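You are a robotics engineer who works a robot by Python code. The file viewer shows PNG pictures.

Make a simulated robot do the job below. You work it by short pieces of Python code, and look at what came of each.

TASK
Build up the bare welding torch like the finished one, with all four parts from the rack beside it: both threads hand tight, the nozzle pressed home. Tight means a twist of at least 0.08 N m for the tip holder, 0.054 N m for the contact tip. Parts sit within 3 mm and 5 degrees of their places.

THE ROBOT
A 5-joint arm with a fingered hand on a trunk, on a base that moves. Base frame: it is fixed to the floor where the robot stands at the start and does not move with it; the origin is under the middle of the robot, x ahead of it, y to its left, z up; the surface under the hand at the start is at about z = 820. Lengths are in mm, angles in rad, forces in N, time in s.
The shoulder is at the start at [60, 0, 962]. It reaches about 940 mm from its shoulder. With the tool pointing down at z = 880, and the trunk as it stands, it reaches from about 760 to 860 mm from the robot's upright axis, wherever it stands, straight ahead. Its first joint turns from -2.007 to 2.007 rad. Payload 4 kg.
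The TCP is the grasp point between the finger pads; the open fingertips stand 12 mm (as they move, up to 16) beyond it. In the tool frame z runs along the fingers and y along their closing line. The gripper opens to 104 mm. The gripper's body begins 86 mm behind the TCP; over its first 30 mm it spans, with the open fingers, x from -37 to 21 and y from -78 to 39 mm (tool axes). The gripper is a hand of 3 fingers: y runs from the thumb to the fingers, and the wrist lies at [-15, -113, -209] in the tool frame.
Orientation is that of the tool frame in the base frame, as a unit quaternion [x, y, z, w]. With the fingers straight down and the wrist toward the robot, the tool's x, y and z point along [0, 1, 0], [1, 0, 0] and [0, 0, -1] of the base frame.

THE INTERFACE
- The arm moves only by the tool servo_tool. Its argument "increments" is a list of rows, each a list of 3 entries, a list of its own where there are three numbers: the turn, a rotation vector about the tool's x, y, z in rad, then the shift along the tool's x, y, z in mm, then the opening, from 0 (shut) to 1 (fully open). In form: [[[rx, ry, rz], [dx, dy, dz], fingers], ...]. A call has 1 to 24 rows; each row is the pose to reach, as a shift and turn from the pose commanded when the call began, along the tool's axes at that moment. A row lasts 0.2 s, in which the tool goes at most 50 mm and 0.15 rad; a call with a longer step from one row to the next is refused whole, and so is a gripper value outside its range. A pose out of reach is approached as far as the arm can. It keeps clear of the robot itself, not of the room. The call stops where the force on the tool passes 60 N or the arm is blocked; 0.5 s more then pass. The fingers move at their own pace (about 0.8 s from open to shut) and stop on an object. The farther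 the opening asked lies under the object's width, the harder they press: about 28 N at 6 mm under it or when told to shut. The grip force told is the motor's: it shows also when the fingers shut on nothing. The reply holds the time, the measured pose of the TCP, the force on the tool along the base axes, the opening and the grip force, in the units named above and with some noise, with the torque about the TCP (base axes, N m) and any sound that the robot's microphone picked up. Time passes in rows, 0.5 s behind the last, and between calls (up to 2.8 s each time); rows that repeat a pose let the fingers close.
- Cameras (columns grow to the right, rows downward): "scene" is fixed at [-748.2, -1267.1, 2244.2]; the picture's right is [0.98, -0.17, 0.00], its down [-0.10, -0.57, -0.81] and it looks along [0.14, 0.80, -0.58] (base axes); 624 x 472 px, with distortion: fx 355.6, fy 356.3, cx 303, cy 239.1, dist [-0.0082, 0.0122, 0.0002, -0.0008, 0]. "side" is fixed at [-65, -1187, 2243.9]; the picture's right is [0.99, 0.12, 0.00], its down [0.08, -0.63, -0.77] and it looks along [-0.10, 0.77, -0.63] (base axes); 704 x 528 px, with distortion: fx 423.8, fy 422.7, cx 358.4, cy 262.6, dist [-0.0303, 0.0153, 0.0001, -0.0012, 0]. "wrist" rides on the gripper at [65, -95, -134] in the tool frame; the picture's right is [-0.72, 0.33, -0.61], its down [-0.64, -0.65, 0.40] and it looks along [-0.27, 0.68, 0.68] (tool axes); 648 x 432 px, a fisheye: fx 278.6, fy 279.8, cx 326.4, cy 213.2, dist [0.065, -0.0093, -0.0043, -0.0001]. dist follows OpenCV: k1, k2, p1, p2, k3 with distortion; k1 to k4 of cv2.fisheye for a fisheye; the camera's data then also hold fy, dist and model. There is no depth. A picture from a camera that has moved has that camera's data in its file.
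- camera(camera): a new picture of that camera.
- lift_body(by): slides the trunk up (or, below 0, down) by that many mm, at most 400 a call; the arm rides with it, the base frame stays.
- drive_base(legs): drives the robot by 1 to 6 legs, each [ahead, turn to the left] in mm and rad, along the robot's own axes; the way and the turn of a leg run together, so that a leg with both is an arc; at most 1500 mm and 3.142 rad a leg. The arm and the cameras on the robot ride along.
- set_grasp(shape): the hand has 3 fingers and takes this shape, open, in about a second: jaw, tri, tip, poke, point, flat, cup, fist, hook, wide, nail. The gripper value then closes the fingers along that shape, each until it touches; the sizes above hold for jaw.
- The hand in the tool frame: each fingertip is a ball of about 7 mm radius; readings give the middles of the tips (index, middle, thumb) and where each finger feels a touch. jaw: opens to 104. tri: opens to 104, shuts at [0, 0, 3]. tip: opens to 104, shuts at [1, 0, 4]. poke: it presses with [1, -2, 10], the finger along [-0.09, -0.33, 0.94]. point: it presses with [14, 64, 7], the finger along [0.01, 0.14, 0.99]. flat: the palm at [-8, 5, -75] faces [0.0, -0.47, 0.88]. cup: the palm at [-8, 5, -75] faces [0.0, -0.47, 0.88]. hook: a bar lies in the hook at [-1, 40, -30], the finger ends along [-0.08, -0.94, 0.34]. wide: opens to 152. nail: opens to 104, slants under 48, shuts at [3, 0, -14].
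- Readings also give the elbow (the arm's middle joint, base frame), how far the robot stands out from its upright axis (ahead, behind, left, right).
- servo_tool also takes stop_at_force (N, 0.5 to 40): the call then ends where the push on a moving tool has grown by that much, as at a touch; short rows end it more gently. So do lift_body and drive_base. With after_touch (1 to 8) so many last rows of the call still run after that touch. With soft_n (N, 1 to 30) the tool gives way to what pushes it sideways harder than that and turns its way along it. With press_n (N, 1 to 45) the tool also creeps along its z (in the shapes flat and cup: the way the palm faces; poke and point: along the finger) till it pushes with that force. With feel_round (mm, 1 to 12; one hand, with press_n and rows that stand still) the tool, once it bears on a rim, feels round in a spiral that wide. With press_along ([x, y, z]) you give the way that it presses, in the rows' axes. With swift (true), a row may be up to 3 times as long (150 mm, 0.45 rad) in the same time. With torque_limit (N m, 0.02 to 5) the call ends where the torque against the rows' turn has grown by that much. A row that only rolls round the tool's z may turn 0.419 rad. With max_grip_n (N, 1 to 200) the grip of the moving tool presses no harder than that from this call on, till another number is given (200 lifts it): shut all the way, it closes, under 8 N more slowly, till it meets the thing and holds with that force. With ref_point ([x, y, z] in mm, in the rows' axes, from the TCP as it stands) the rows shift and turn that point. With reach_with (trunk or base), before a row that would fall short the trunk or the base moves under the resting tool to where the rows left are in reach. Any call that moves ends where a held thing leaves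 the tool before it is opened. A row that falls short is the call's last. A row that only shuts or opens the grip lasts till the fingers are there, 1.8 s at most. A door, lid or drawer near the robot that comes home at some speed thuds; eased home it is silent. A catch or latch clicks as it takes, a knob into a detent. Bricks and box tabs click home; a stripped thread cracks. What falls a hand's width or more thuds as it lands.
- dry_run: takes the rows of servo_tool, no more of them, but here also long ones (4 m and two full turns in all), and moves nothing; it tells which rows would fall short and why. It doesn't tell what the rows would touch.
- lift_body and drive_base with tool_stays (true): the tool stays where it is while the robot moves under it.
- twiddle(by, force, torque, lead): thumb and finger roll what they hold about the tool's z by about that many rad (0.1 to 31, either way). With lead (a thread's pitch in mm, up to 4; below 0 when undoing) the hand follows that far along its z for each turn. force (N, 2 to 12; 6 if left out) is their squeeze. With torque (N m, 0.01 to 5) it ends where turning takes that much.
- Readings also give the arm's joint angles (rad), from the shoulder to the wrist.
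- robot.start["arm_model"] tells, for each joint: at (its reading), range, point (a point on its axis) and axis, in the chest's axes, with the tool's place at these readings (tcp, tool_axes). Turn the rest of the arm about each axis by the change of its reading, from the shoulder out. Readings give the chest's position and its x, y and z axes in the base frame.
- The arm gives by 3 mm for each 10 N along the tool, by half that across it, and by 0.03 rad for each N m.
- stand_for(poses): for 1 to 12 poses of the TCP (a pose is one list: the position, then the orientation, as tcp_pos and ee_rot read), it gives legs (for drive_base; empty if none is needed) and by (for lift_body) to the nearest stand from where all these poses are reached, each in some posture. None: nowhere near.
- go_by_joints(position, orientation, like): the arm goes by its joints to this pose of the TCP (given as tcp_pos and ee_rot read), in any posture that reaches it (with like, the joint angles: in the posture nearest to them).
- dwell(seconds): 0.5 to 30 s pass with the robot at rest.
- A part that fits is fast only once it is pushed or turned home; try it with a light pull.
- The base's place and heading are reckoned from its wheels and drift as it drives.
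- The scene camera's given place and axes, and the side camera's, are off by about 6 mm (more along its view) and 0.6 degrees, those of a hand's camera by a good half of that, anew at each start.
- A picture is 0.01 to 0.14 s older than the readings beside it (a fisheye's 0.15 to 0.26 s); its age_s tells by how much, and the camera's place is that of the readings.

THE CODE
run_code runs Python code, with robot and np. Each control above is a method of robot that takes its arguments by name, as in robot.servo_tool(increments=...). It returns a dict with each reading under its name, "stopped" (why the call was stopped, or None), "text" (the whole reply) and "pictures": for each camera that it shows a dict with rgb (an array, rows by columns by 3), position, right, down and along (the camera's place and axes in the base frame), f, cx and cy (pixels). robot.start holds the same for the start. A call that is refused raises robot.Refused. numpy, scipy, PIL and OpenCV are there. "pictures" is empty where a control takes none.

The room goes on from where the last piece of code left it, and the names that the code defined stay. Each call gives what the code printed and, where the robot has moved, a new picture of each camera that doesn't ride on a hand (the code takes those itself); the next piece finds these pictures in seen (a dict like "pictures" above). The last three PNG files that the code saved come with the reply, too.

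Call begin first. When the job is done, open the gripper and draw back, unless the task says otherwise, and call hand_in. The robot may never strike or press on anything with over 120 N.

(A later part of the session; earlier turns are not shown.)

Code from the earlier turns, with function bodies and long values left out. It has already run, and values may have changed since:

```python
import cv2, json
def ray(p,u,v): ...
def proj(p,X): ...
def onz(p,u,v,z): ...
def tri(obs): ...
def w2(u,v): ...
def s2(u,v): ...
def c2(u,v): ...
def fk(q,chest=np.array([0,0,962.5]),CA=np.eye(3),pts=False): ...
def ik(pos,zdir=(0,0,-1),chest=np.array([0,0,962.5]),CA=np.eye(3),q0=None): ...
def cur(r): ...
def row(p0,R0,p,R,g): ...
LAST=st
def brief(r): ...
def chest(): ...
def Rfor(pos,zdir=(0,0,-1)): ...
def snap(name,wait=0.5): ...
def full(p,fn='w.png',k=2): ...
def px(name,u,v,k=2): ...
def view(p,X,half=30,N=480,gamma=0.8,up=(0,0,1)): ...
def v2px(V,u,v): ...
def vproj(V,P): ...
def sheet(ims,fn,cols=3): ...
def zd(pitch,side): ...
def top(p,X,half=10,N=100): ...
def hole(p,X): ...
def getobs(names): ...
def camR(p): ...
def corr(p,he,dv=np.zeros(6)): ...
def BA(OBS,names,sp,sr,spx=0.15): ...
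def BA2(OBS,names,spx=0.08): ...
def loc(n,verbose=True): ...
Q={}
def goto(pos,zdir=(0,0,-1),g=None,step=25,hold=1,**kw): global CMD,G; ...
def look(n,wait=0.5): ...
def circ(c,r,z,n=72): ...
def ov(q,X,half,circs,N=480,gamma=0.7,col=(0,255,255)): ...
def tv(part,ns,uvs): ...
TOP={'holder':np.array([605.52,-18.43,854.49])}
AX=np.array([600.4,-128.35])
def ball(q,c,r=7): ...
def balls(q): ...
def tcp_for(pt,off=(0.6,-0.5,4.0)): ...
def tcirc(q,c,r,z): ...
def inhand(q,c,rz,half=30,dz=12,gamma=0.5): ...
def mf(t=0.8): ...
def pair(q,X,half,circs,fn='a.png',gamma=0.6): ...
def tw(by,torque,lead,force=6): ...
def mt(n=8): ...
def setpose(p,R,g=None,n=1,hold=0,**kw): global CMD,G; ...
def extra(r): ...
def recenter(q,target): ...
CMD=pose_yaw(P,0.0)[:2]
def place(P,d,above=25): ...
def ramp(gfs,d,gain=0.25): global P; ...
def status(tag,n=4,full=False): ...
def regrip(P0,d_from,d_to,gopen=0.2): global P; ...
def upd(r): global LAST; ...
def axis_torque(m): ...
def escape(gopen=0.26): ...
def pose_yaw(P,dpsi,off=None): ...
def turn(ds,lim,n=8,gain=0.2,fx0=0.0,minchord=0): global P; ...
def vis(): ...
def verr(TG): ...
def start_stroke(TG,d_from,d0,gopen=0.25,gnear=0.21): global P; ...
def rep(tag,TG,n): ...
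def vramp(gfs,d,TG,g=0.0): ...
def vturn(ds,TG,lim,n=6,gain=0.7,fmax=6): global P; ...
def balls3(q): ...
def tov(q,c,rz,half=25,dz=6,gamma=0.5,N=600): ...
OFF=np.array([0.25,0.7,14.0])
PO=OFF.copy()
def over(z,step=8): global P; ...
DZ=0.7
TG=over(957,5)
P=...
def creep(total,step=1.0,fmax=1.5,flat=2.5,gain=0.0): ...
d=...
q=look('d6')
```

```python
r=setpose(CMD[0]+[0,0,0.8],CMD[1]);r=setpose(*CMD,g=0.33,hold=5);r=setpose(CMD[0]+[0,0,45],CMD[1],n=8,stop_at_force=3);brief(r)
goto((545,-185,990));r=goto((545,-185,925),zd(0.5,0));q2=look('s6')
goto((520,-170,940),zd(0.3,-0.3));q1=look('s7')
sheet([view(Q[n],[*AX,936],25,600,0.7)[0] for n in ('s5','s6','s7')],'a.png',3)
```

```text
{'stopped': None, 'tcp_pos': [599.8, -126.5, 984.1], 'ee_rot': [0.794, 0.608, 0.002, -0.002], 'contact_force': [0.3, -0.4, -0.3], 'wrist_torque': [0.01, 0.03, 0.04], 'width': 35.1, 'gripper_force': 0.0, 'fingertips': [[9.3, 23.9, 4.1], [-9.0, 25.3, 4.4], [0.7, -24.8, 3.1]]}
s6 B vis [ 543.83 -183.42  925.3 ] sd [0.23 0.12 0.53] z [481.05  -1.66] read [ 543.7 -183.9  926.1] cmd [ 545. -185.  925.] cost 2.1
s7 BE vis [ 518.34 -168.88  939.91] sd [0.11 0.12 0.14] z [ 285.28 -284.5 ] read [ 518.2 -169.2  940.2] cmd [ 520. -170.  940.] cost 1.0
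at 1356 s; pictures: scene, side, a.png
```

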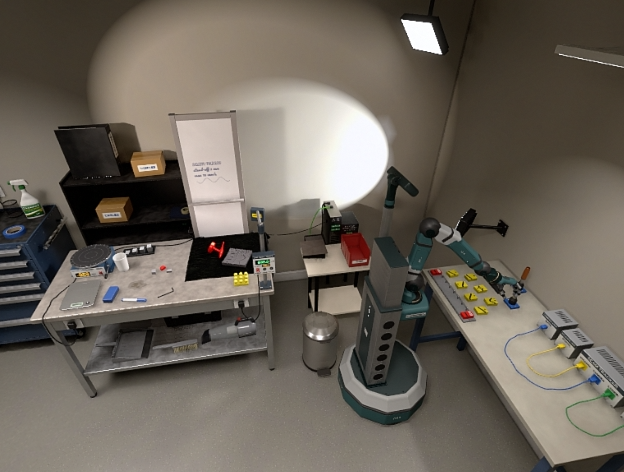

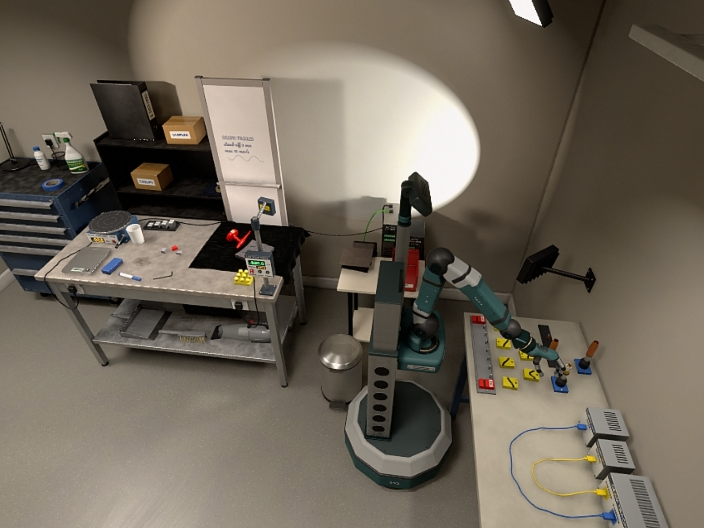

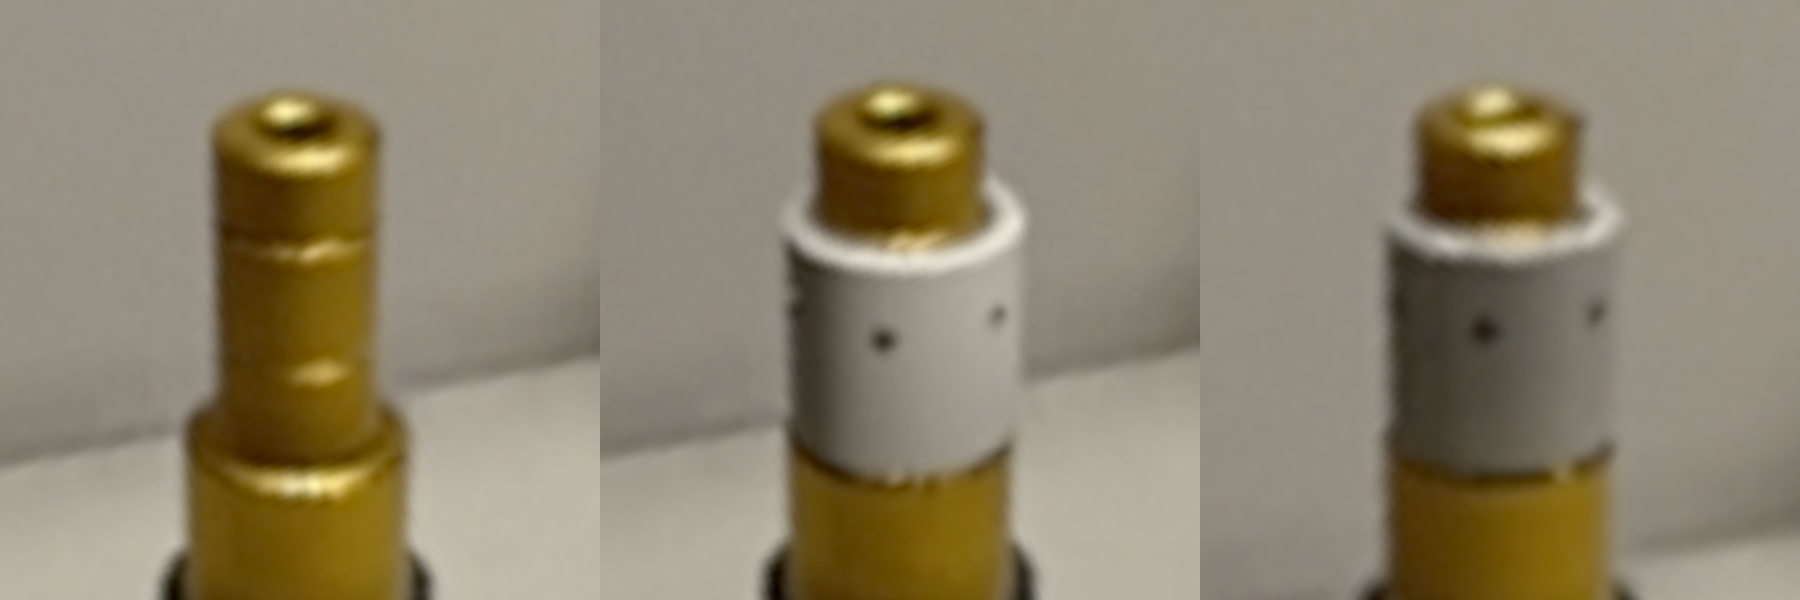

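```python
goto((520,-150,990));goto((540,0,985));upd(robot.set_grasp(shape='tip'));G=1.0;setpose(*CMD,g=0.24,hold=5,max_grip_n=7)
PO=np.array([0.5,-0.6,4.0])
Tp=TOP['tip'];TG=np.r_[Tp[:2],840.0]
goto(tcp_for([Tp[0]-10,Tp[1],950],PO))
P=np.r_[Tp[:2]+[1.2,-1.2],872]
goto(tcp_for(P,PO),step=12,stop_at_force=3);q=look('t0');e=recenter(q,[*Tp[:2],872]);print(e)
P=np.r_[P[:2]+e[:2],840.0]
r=goto(tcp_for(P,PO),step=5,stop_at_force=3);r=setpose(*CMD,g=0.17,hold=3);q=look('t1');print(recenter(q,TG))
cs=[circ(Tp,3,Tp[2]),circ(Tp,5,845)]
sheet([ov(Q['t0'],Tp,25,cs,600,0.5),ov(q,Tp,25,cs+balls(q),600,0.5)],'a.png',2)
```

```text
t0 D vis [601.86 101.54 875.56] sd [0.08 0.18 0.54] z [-3.54 -2.77] read [602.7 101.4 875. ] cmd [602.68  99.99 876.  ] cost 2.0
[-0.36 -0.33  0.44]
t1 D vis [601.27 100.66 844.58] sd [0.09 0.2  0.53] z [-1.89 -3.62] read [600.8 100.8 845. ] cmd [602.32  99.66 844.  ] cost 4.1
[ 0.22  0.55 -0.58]
at 1373 s; pictures: scene, side, a.png
```

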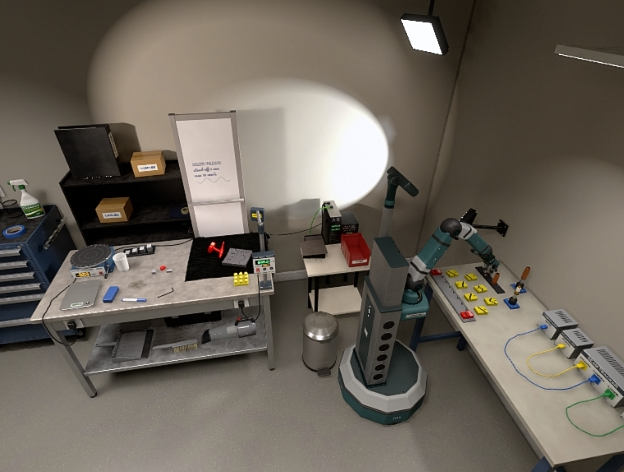

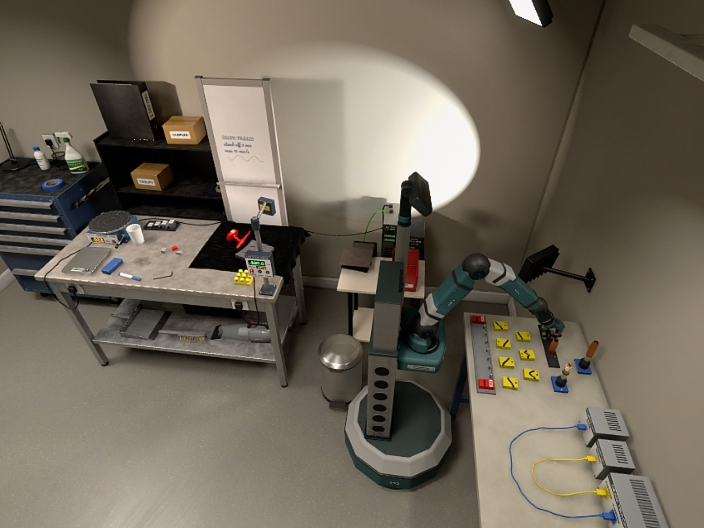

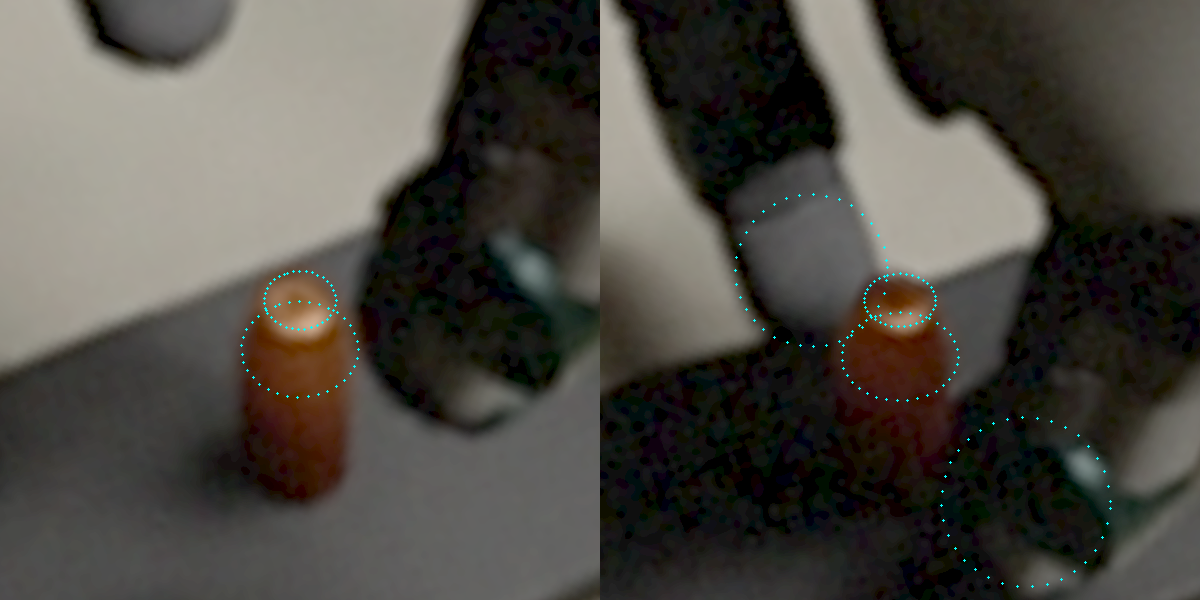

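```python
setpose(CMD[0]+[0.0,0.5,-0.5],CMD[1],hold=1)
r=setpose(*CMD,g=0.0,hold=7,max_grip_n=6);m=status('held',3,True)
q=look('t2')
r=goto(CMD[0]+[0,0,16],step=2,stop_at_force=4);m=status('up',1,True);q=look('t3')
r=goto(CMD[0]+[0,0,120],step=15);
r=goto([550,0,1000],step=18);r=goto([540,-190,990],step=18);q=look('t4');m=status('there',4,True)
sheet([tov(Q[n],(0.5,-0.6),[]) for n in ('t2','t3','t4')],'a.png',3);full(Q['t3'],'b.png')
```

```text
held Ftool [ 0.09 -0.16 -0.28] T [ 7. 13.  7.] w 7.9 6.0 tips [[2.6, 9.0, 4.3], [-7.4, -1.8, -59.2], [0.0, -12.0, 2.4]] touch [[1.2, 4.7, 3.9], None, [0.3, -5.8, 2.1]]
t2 D vis [601.44 100.83 843.24] sd [0.09 0.2  0.53] z [-1.42 -4.25] read [601.8 101.1 843.4] cmd [602.32 100.16 843.5 ] cost 3.2
up Ftool [-0.13  0.09  0.32] T [-20.   0. -20.] w 7.9 5.9 tips [[2.6, 9.0, 4.3], [-7.4, -1.8, -59.2], [0.0, -12.0, 2.4]] touch [[1.5, 4.4, 4.7], None, [0.3, -6.1, 2.4]]
t3 D vis [601.81 101.31 858.05] sd [0.08 0.19 0.54] z [-2.07 -2.47] read [601.5 102.2 858.3] cmd [602.32 100.16 859.5 ] cost 3.0
t4 FBGE vis [ 540.2  -188.74  991.  ] sd [0.17 0.17 0.2 ] z [3.47 0.76] read [ 539.8 -189.6  989.5] cmd [ 540. -190.  990.] cost 6.4
there Ftool [-0.05 -0.07  0.13] T [15. 18. -8.] w 7.6 5.5 tips [[0.3, 8.4, 4.2], [-7.4, -1.8, -59.2], [0.0, -12.0, 2.4]] touch [[0.9, 3.9, 4.7], None, [0.1, -5.8, 2.4]]
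at 1391 s; pictures: scene, side, a.png, b.png
```

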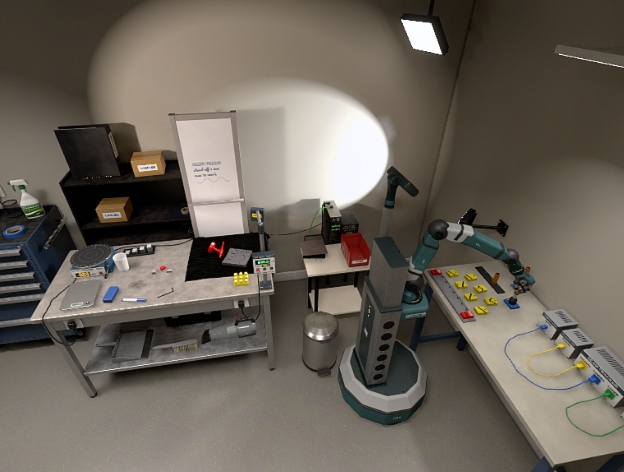

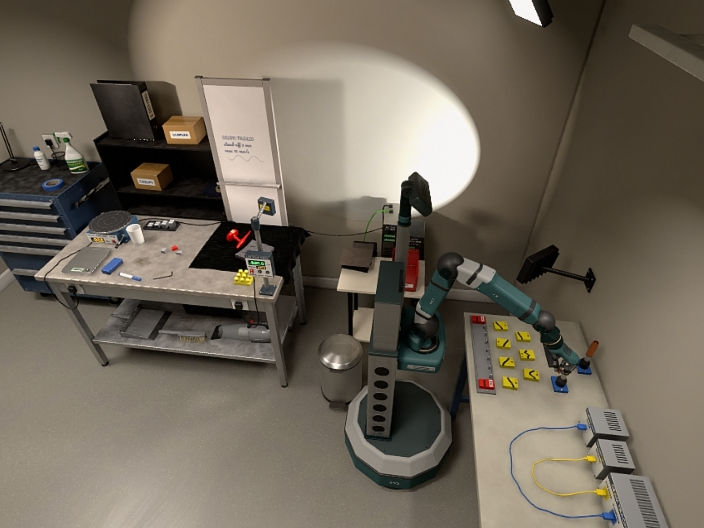

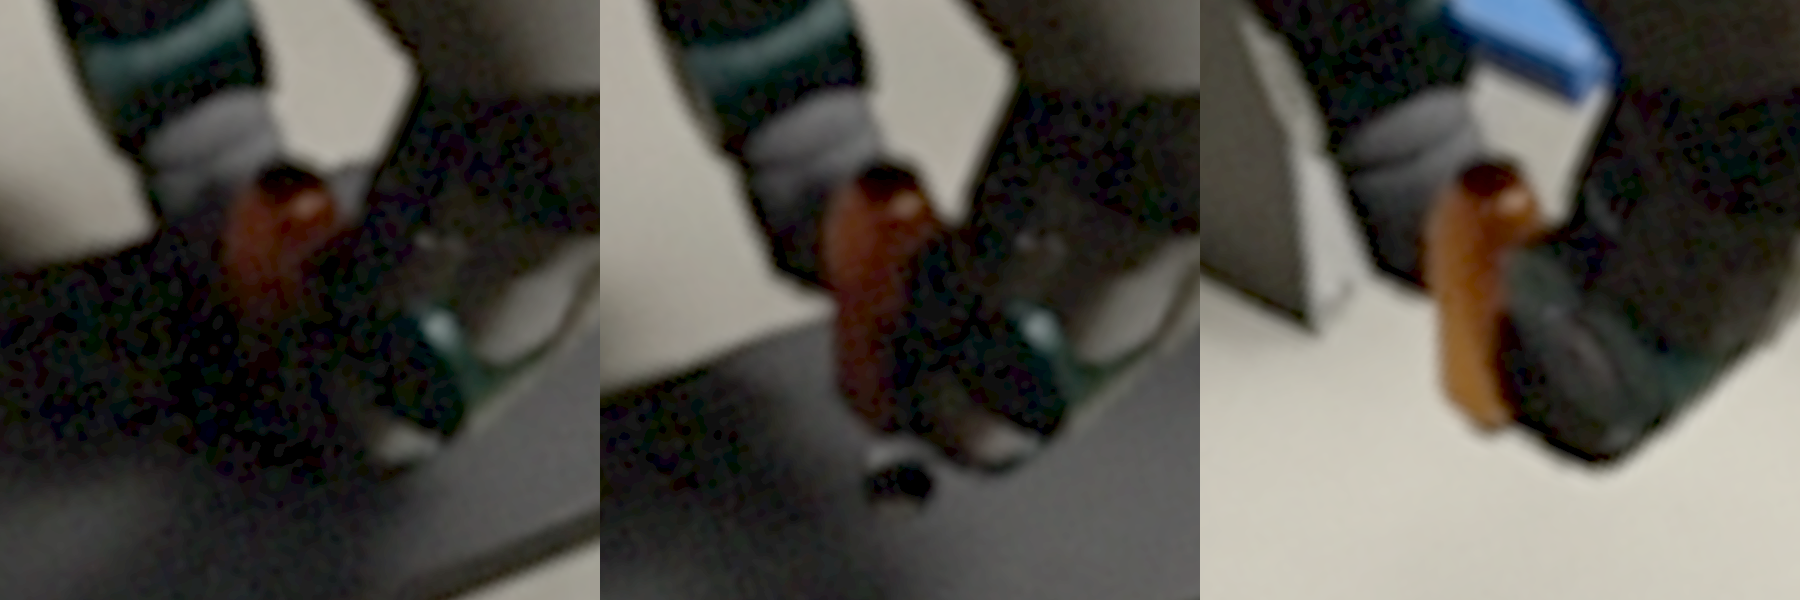

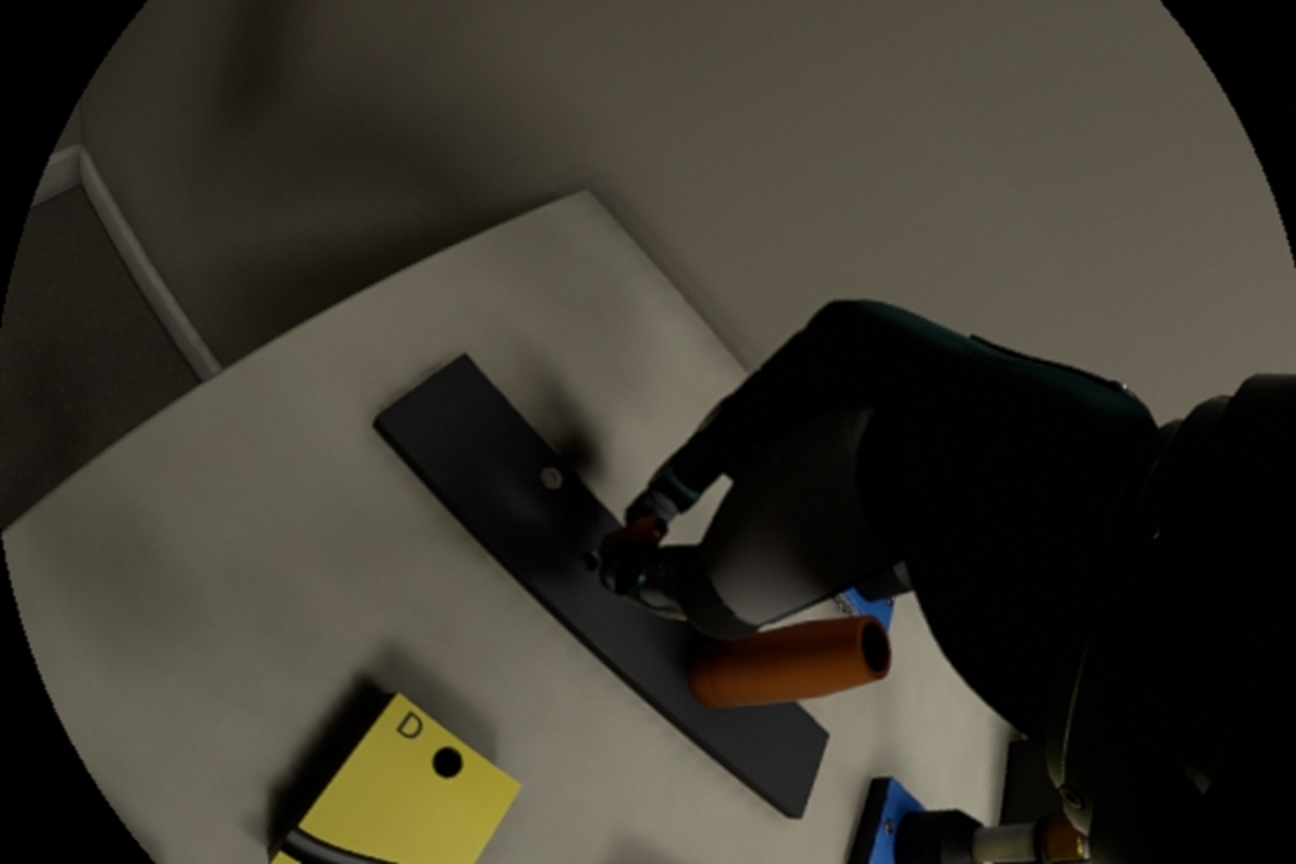

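```python
r=goto([540,-215,975],step=12);q=look('t5')
TT=np.mean([[r['touch'][0],r['touch'][2]] for r in [upd(robot.dwell(seconds=0.5)) for i in range(10)]],0);print(TT,TT.mean(0))
def tov2(q,cs,half=18,dz=7,gamma=0.6,N=720):
    t,R=q['T'];im,V=view(q,t+R@[0,0,dz],half,N,gamma,up=-R[:,2]);im=im.copy()
    for c,r,z in cs:
        for u in vproj(V,tcirc(q,c,r,z))[::2]: cv2.circle(im,(int(round(u[0])),int(round(u[1]))),1,(0,255,255),-1)
    return im
c=(0.7,-0.7)
sheet([tov2(q,[]),tov2(q,[(c,2.7,-8.8),(c,5,-2),(c,5,15.5),(c,3,21)])],'a.png',2)
```

```text
t5 BE vis [ 540.28 -213.55  976.49] sd [0.17 0.16 0.25] z [ 1.61 -0.13] read [ 540.6 -213.5  976.9] cmd [ 540. -215.  975.] cost 5.3
[[ 1.15  3.95  4.07]
 [ 0.34 -5.86  3.09]] [ 0.74 -0.96  3.58]
at 1398 s; pictures: scene, side, a.png
```

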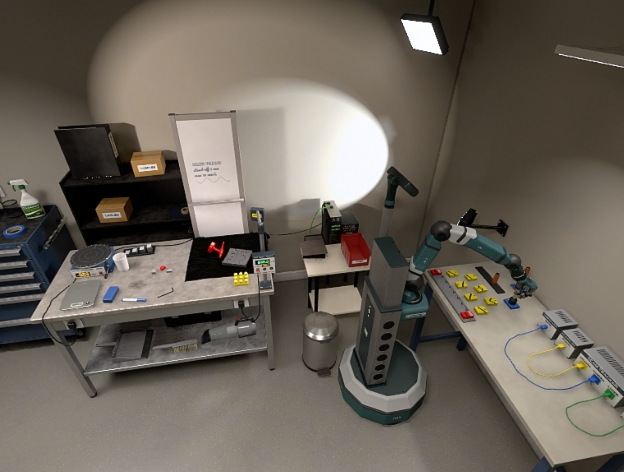

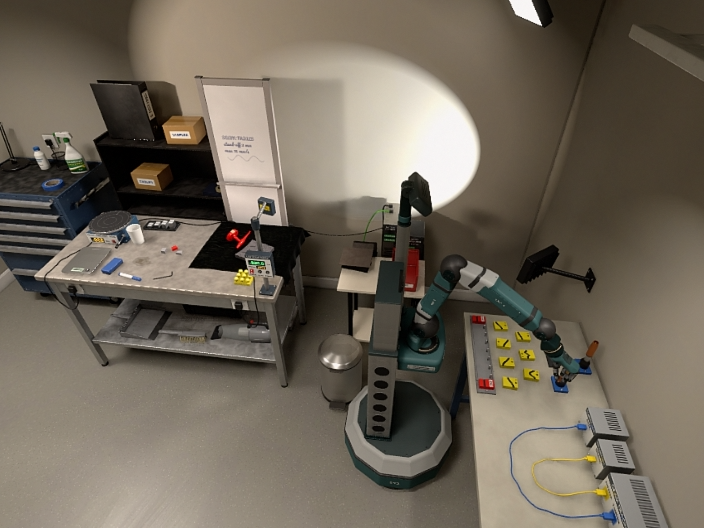

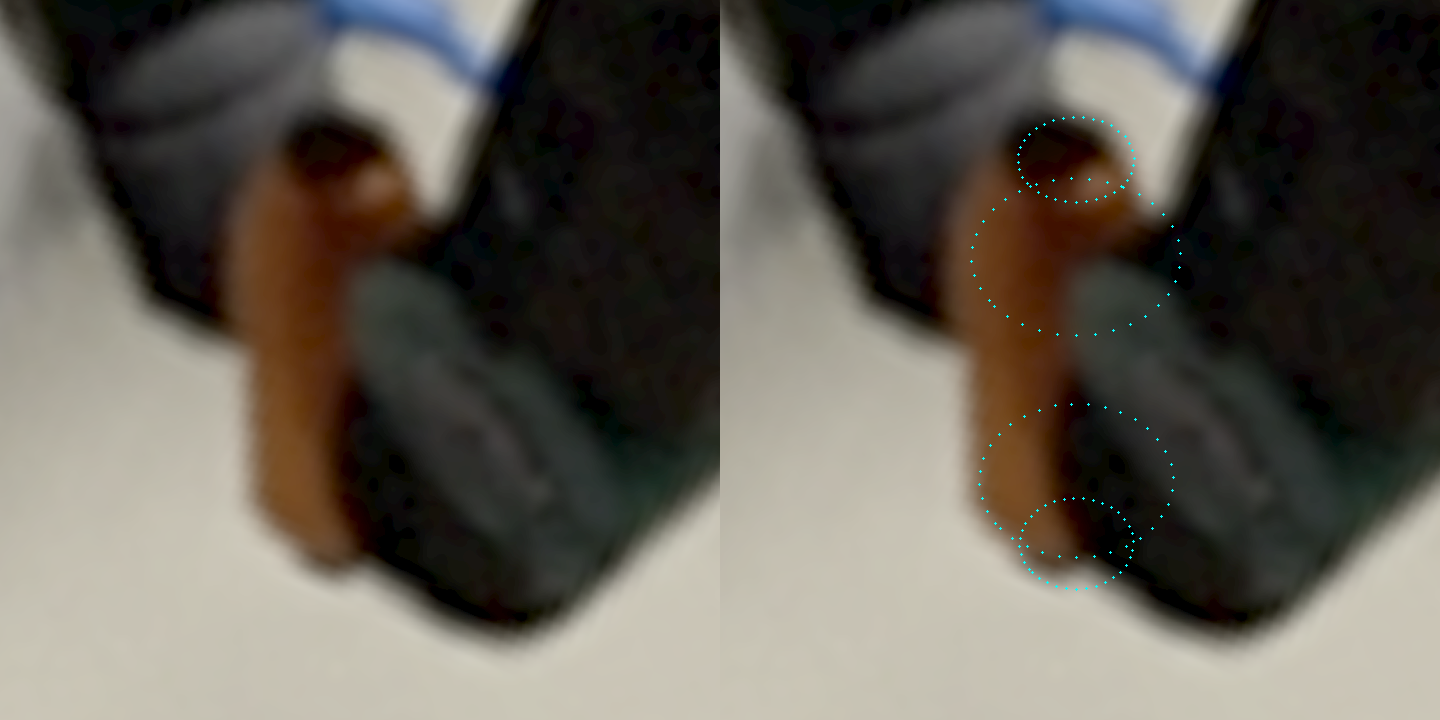

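```python
PO=np.array([1.3,-0.6,20.5])
goto([540,-200,1000])
P=np.r_[AX+[0.0,-1.4],975];DZ=-0.5
over(975,15);TG=over(956,5)
for i in range(3):
    upd(robot.dwell(seconds=0.5));e=verr(TG);print(e)
    if np.linalg.norm(e[:2])<0.2: break
    P=P+np.r_[e[:2],0];goto(tcp_for(P,PO))
q=look('t6');t,R=q['T'];zf=(t+R@PO)[2]
im0=ov(q,[*AX,960],22,[circ(AX,7,952.3),circ(AX,5,zf+5),circ(AX,5,zf+22.5)],600,0.6)
d=creep(9,1.0,fmax=1.2,flat=1.8)
q=look('t7');t,R=q['T'];zf=(t+R@PO)[2]
sheet([im0,ov(q,[*AX,960],22,[],600,0.6),ov(q,[*AX,960],22,[circ(AX,7,952.3),circ(AX,5,zf+5),circ(AX,5,zf+22.5)],600,0.6)],'a.png',3)
```

```text
[ 0.87  0.32 -0.02]
[ 0.68 -0.74  0.02]
[-0.27  0.45  0.31]
t6 FB vis [ 600.91 -130.25  976.23] sd [0.16 0.18 0.26] z [0.41 2.  ] read [ 602.4 -130.3  977.1] cmd [ 601.92 -131.13  976.  ] cost 4.7
foot [ 600.69 -128.82  954.38] F [ 0.1  -0.1  -0.34] w 5.7 5.9
foot [ 600.67 -128.82  954.36] F [ 0.31 -0.2  -0.13] w 5.7 6.2
foot [ 600.65 -128.59  953.11] F [-0.56  0.32  0.08] w 5.7 6.1
foot [ 600.46 -128.48  952.16] F [-1.    0.58  0.51] w 5.6 5.8
foot [ 600.38 -128.42  951.94] F [-0.09 -0.04  1.89] w 5.6 5.7
t7 FB vis [ 600.58 -129.86  972.38] sd [0.16 0.17 0.25] z [0.91 2.16] read [ 600.8 -129.6  972.9] cmd [ 601.92 -131.13  971.  ] cost 2.4
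at 1414 s; pictures: scene, side, a.png
```

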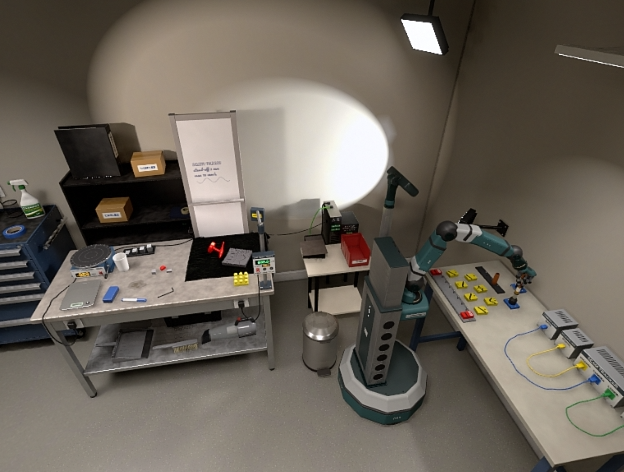

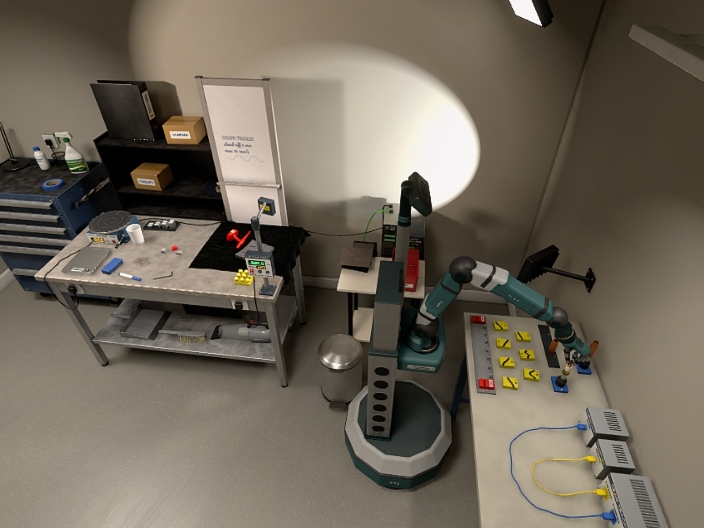

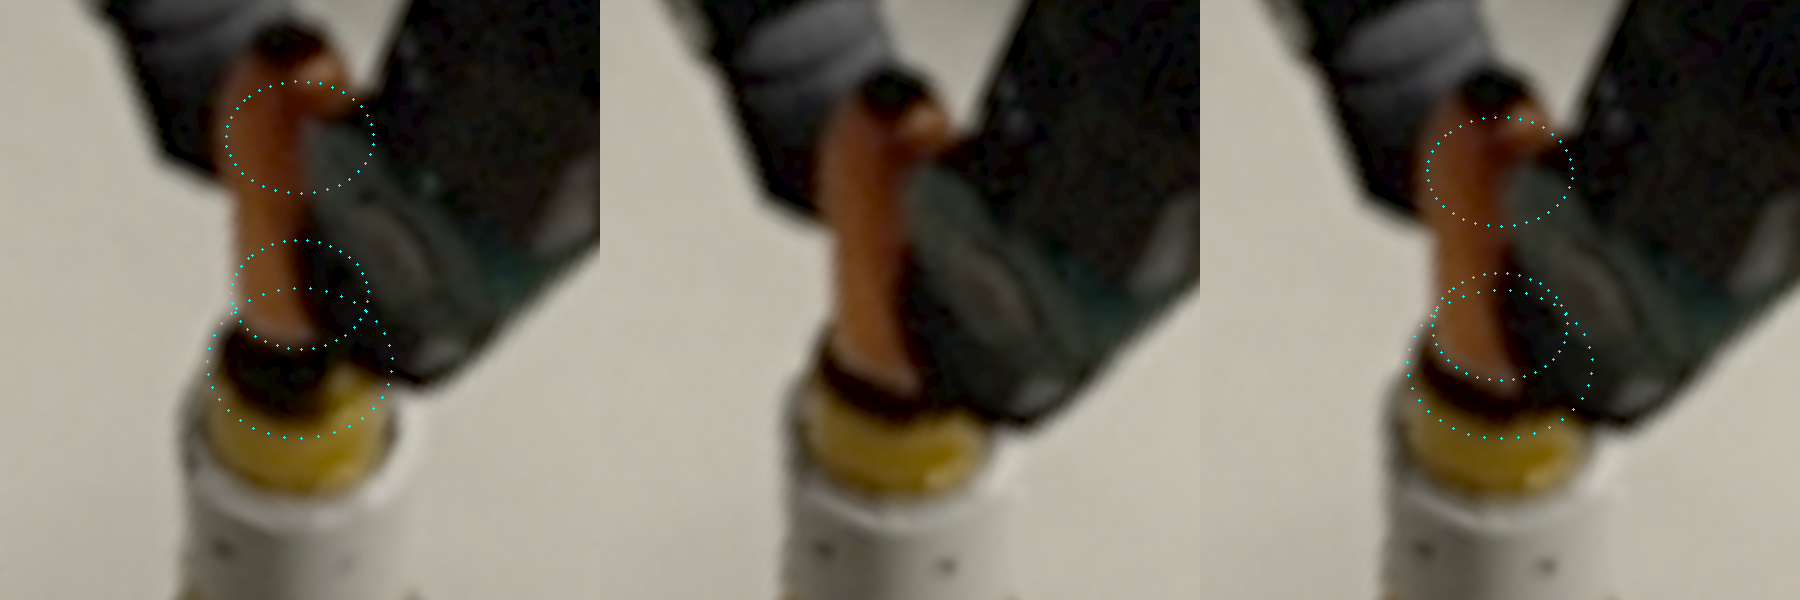

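```python
base=CMD[0].copy();Rb=CMD[1].copy()
for dx,dy in [(0,0),(0,-1.2),(0,0),(0,1.0),(0,0),(1.0,0),(0,0),(-1.0,0),(0,0)]:
    setpose(base+Rb@[dx,dy,0],Rb);f=mf(1.0);t,R=vis()['T'];print(dx,dy,'Ftool',Rb.T@f,'foot',t+R@PO)
q=look('t8');t,R=q['T'];zf=(t+R@PO)[2]
pair(q,[*AX,960],22,[circ(AX,7,952.3),circ(AX,5,zf+5),circ(AX,5,zf+22.5)])
```

```text
0 0 Ftool [ 0.16  0.18 -2.02] foot [ 600.36 -128.4   951.91]
0 -1.2 Ftool [ 0.42  1.72 -2.82] foot [ 599.85 -128.28  951.57]
0 0 Ftool [-0.27 -1.06 -2.69] foot [ 600.23 -128.24  951.78]
0 1.0 Ftool [-0.2  -1.95 -3.04] foot [ 600.48 -128.21  951.78]
0 0 Ftool [-0.11 -1.62 -3.16] foot [ 600.48 -128.2   951.75]
1.0 0 Ftool [-1.36  0.03 -2.72] foot [ 600.34 -127.66  951.75]
0 0 Ftool [-0.74  0.35 -1.22] foot [ 600.24 -127.86  952.15]
-1.0 0 Ftool [ 0.79  0.34 -2.2 ] foot [ 600.12 -128.65  951.57]
0 0 Ftool [-0.37 -0.63 -1.86] foot [ 600.4  -128.09  951.94]
t8 FB vis [ 600.64 -129.51  972.44] sd [0.16 0.17 0.25] z [0.74 1.66] read [ 601.2 -129.3  971.2] cmd [ 601.92 -131.13  971.  ] cost 3.1
at 1427 s; pictures: scene, side, a.png
```

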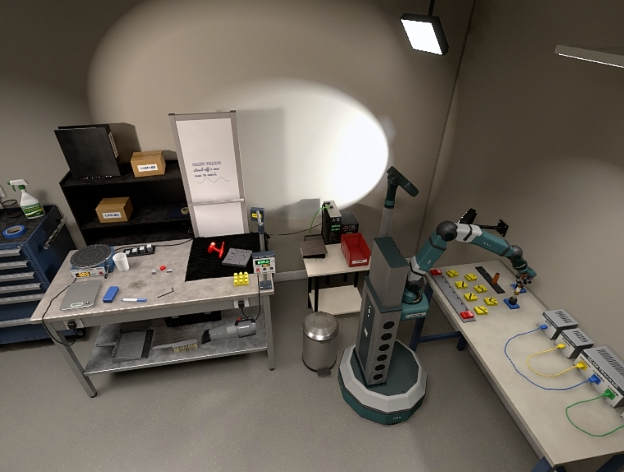

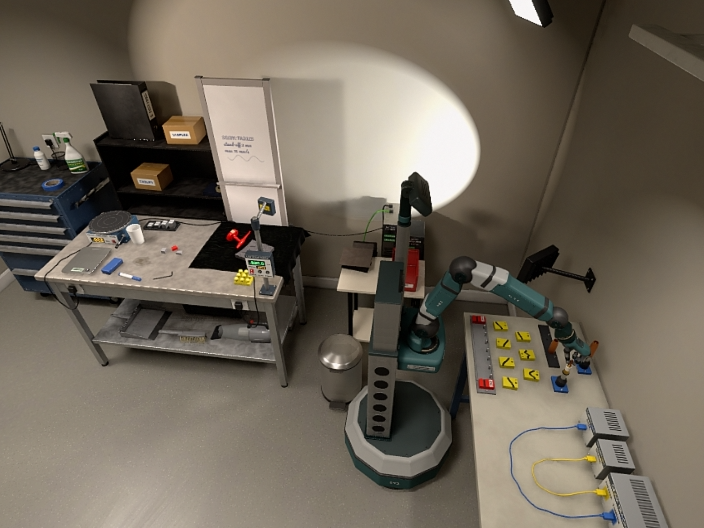

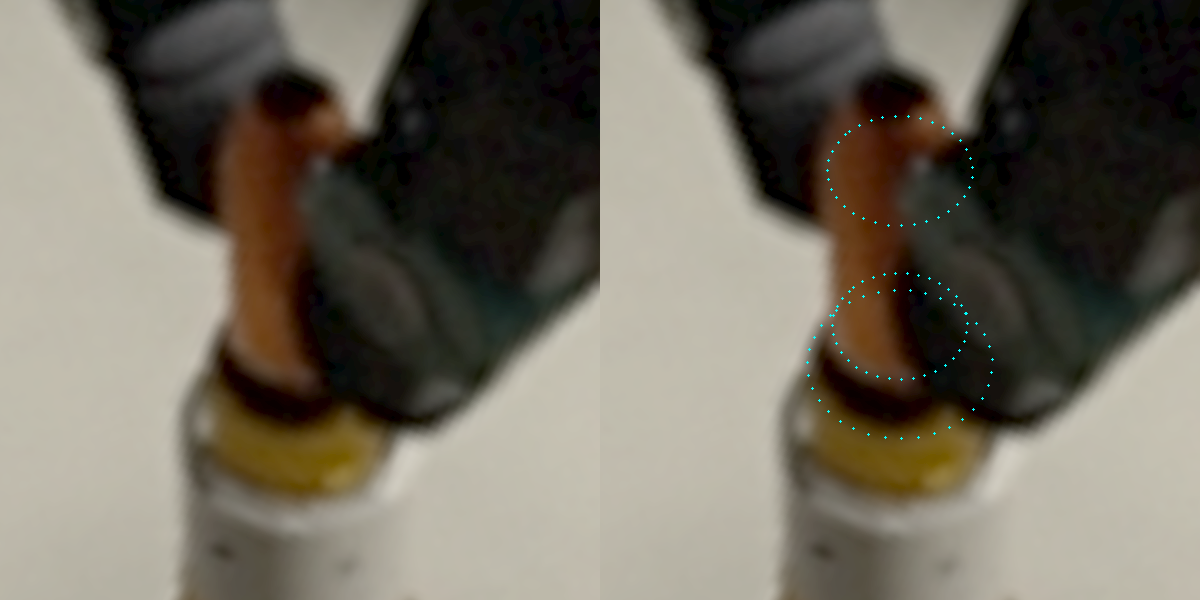

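```python
r=tw(6.28,0.02,1.2,force=6)
q=look('t9');t,R=q['T']
pair(q,[*AX,960],22,[circ(AX,7,952.3),circ(AX,5,955.5),circ(AX,5,973)])
```

```text
clock: 1445.6
tcp_pos: [601.3, -130.2, 970.1]
contact_force: [0.0, 0.4, 0.4]
wrist_torque: [-0.03, 0.02, 0.02]
width: 8.5
gripper_force: 0.0
fingertips: [[6.0, 11.9, 5.1], [-7.5, -3.1, -51.9], [-6.6, -14.6, 3.4]]
fingers rolled: 6.336
strokes: 9
stopped: None
t9 FB vis [ 601.13 -129.67  970.54] sd [0.16 0.17 0.25] z [1.58 2.54] read [ 601.4 -130.2  970.2] cmd [ 601.92 -131.13  971.  ] cost 4.8
at 1446 s; pictures: scene, side, a.png
```

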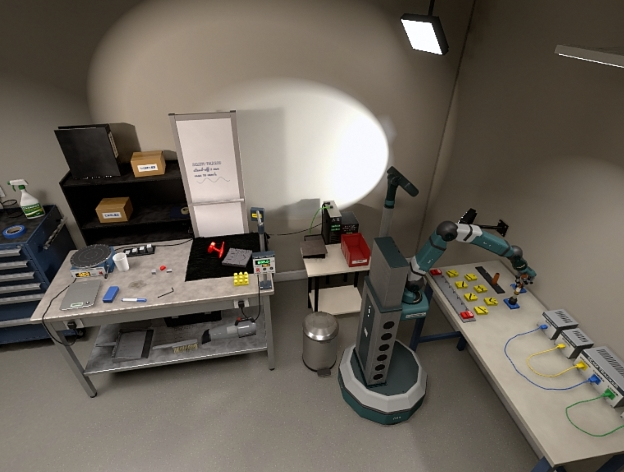

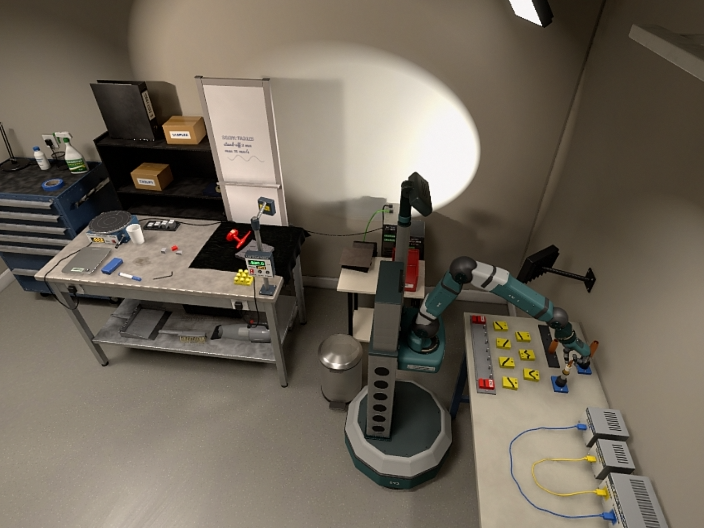

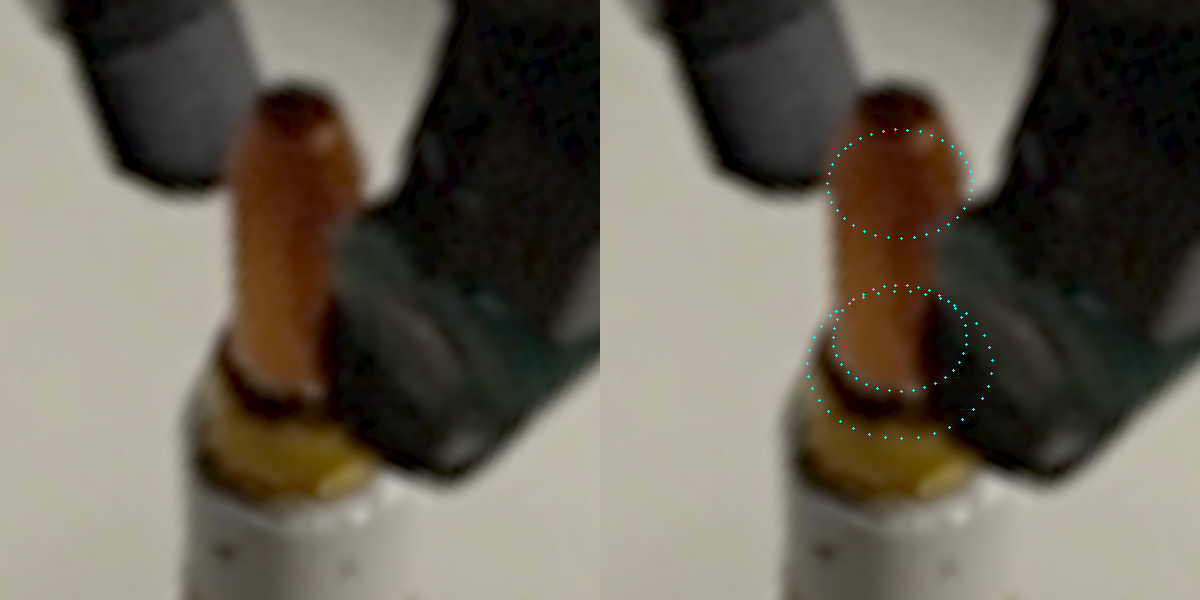

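```python
r=tw(9.4,0.02,1.3,force=6)
q=look('t10');t,R=q['T']
im0=ov(q,[*AX,960],22,[circ(AX,7,952.3),circ(AX,5,952.5),circ(AX,5,970)],600,0.6)
if not r['stopped']:
    r=tw(6.28,0.02,1.3,force=6)
q=look('t11')
sheet([im0,ov(q,[*AX,960],22,[circ(AX,7,952.3),circ(AX,5,952.5),circ(AX,5,970)],600,0.6)],'a.png',2)
```

```text
clock: 1474.6
tcp_pos: [601.4, -129.5, 968.5]
contact_force: [0.3, 0.5, -0.4]
mean force: [-0.25, -0.33, 0.01]
wrist_torque: [0.01, 0.0, -0.02]
width: 9.9
gripper_force: 0.2
fingertips: [[5.0, 12.8, 4.8], [-9.6, -3.2, -49.5], [-2.4, -14.8, 3.4]]
fingers rolled: 9.477
strokes: 13
stopped: None
t10 FB vis [ 601.   -129.54  968.43] sd [0.15 0.17 0.25] z [0.76 2.5 ] read [ 601.4 -129.5  968.5] cmd [ 601.92 -131.13  971.  ] cost 1.3
clock: 1483.9
tcp_pos: [601.4, -129.3, 968.5]
contact_force: [-0.4, -0.5, -0.4]
mean force: [-0.73, -0.16, 0.08]
wrist_torque: [0.01, -0.03, 0.0]
width: 9.8
gripper_force: 0.1
fingertips: [[0.9, 12.1, 3.5], [-9.0, -2.7, -50.3], [0.6, -16.3, 3.6]]
fingers rolled: 1.937
strokes: 3
stopped: the twist at the wrist rose to the torque asked for
stopped: the twist at the wrist rose to the torque asked for
t11 FB vis [ 601.01 -129.47  968.41] sd [0.15 0.17 0.25] z [0.77 2.5 ] read [ 601.4 -129.4  968.5] cmd [ 601.92 -131.13  971.  ] cost 1.2
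at 1484 s; pictures: scene, side, a.png
```

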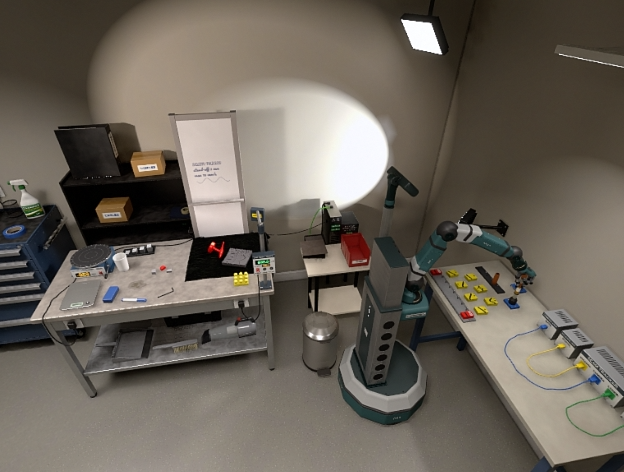

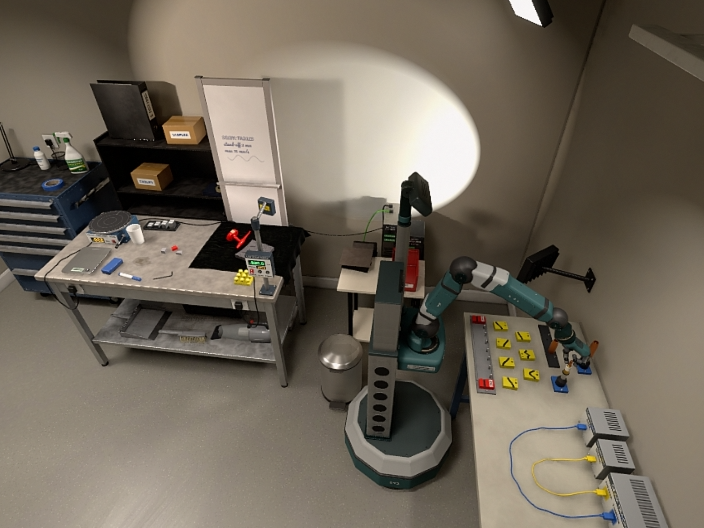

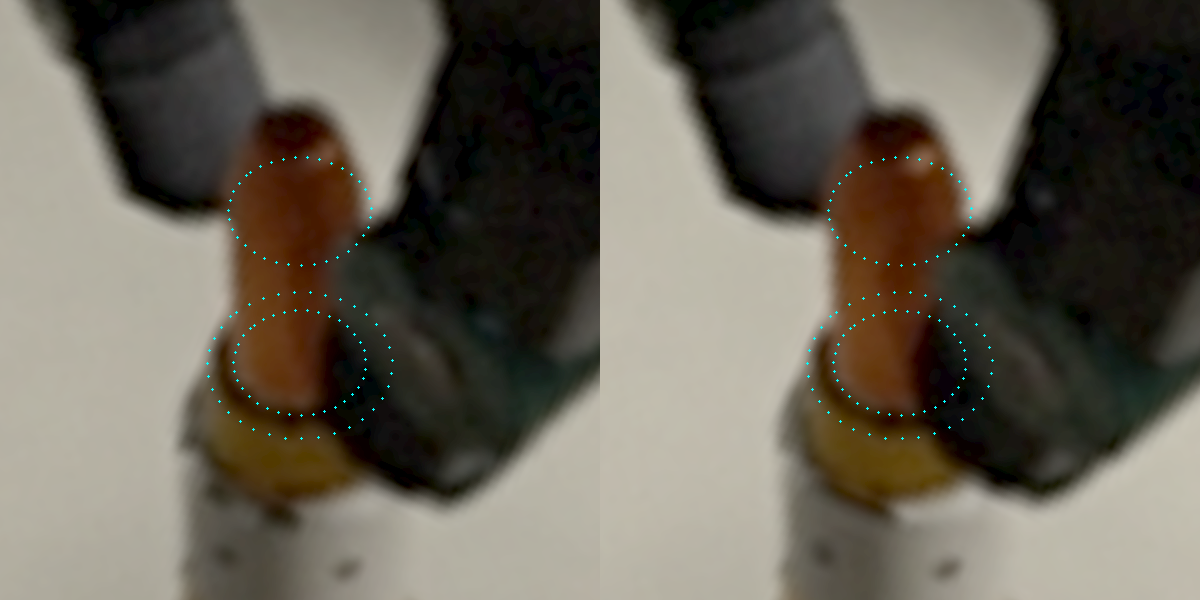

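```python
CMD=(Q['t11']['T'][0]+[0.6,-1.2,-0.3],Rfor(Q['t11']['T'][0]))
setpose(*CMD,g=0.24,hold=4)
PO=np.array([1.0,-0.9,4.0]);TG=np.r_[AX,964.0];P=TG+[0.8,-1.3,-0.3]
for ph in (0.0,0.1,0.2,0.3):
    PHI=ph;p_,R_,_=pose_yaw(P,0.0);setpose(p_,R_,n=2)
start_stroke(TG,0.0,0.2,gopen=0.24,gnear=0.17)
rep('tare',TG,12)
ok=vramp([5,8,11],0.2,TG)
q=look('t12');pair(q,[*AX,962],25,[circ(AX,7,952.3),circ(AX,5,970)]+balls(q),gamma=0.5)
```

```text
centred [-0.36  0.41  0.04] P [ 600.44 -129.41  963.26]
tare Tax 13 F [ 0.  -0.   0.1] T [4. 6.] w 15.5 gf 0.0-0.1 e_tool [ 0.4 -0.4  0.1] None
grip 5 Tax -0 F [-1.6 -1.4 -1. ] T [ -7. -53.] w 3.9 gf 4.6-5.3 e_tool [ 0.5  0.2 -0.4] [[1.7, 4.8, 5.9], [1.2, -6.7, 0.3]]
grip 8 Tax -18 F [-2.3 -0.4 -0.9] T [  3. -53.] w 4.2 gf 7.8-8.3 e_tool [ 0.7 -0.  -0.6] [[1.9, 5.0, 4.7], [0.9, -6.8, -0.1]]
grip 11 Tax 5 F [-2.3 -0.7 -0.2] T [-20. -53.] w 4.8 gf 10.6-11.3 e_tool [ 0.7  0.  -0.7] [[2.3, 5.4, 5.1], [0.9, -6.9, -0.0]]
t12 DFBGE vis [ 602.15 -129.92  966.98] sd [0.14 0.15 0.19] z [-298.01  -56.01] read [ 602.5 -130.5  966.9] cmd [ 602.45 -130.22  966.87] cost 2.4
at 1510 s; pictures: scene, side, a.png
```

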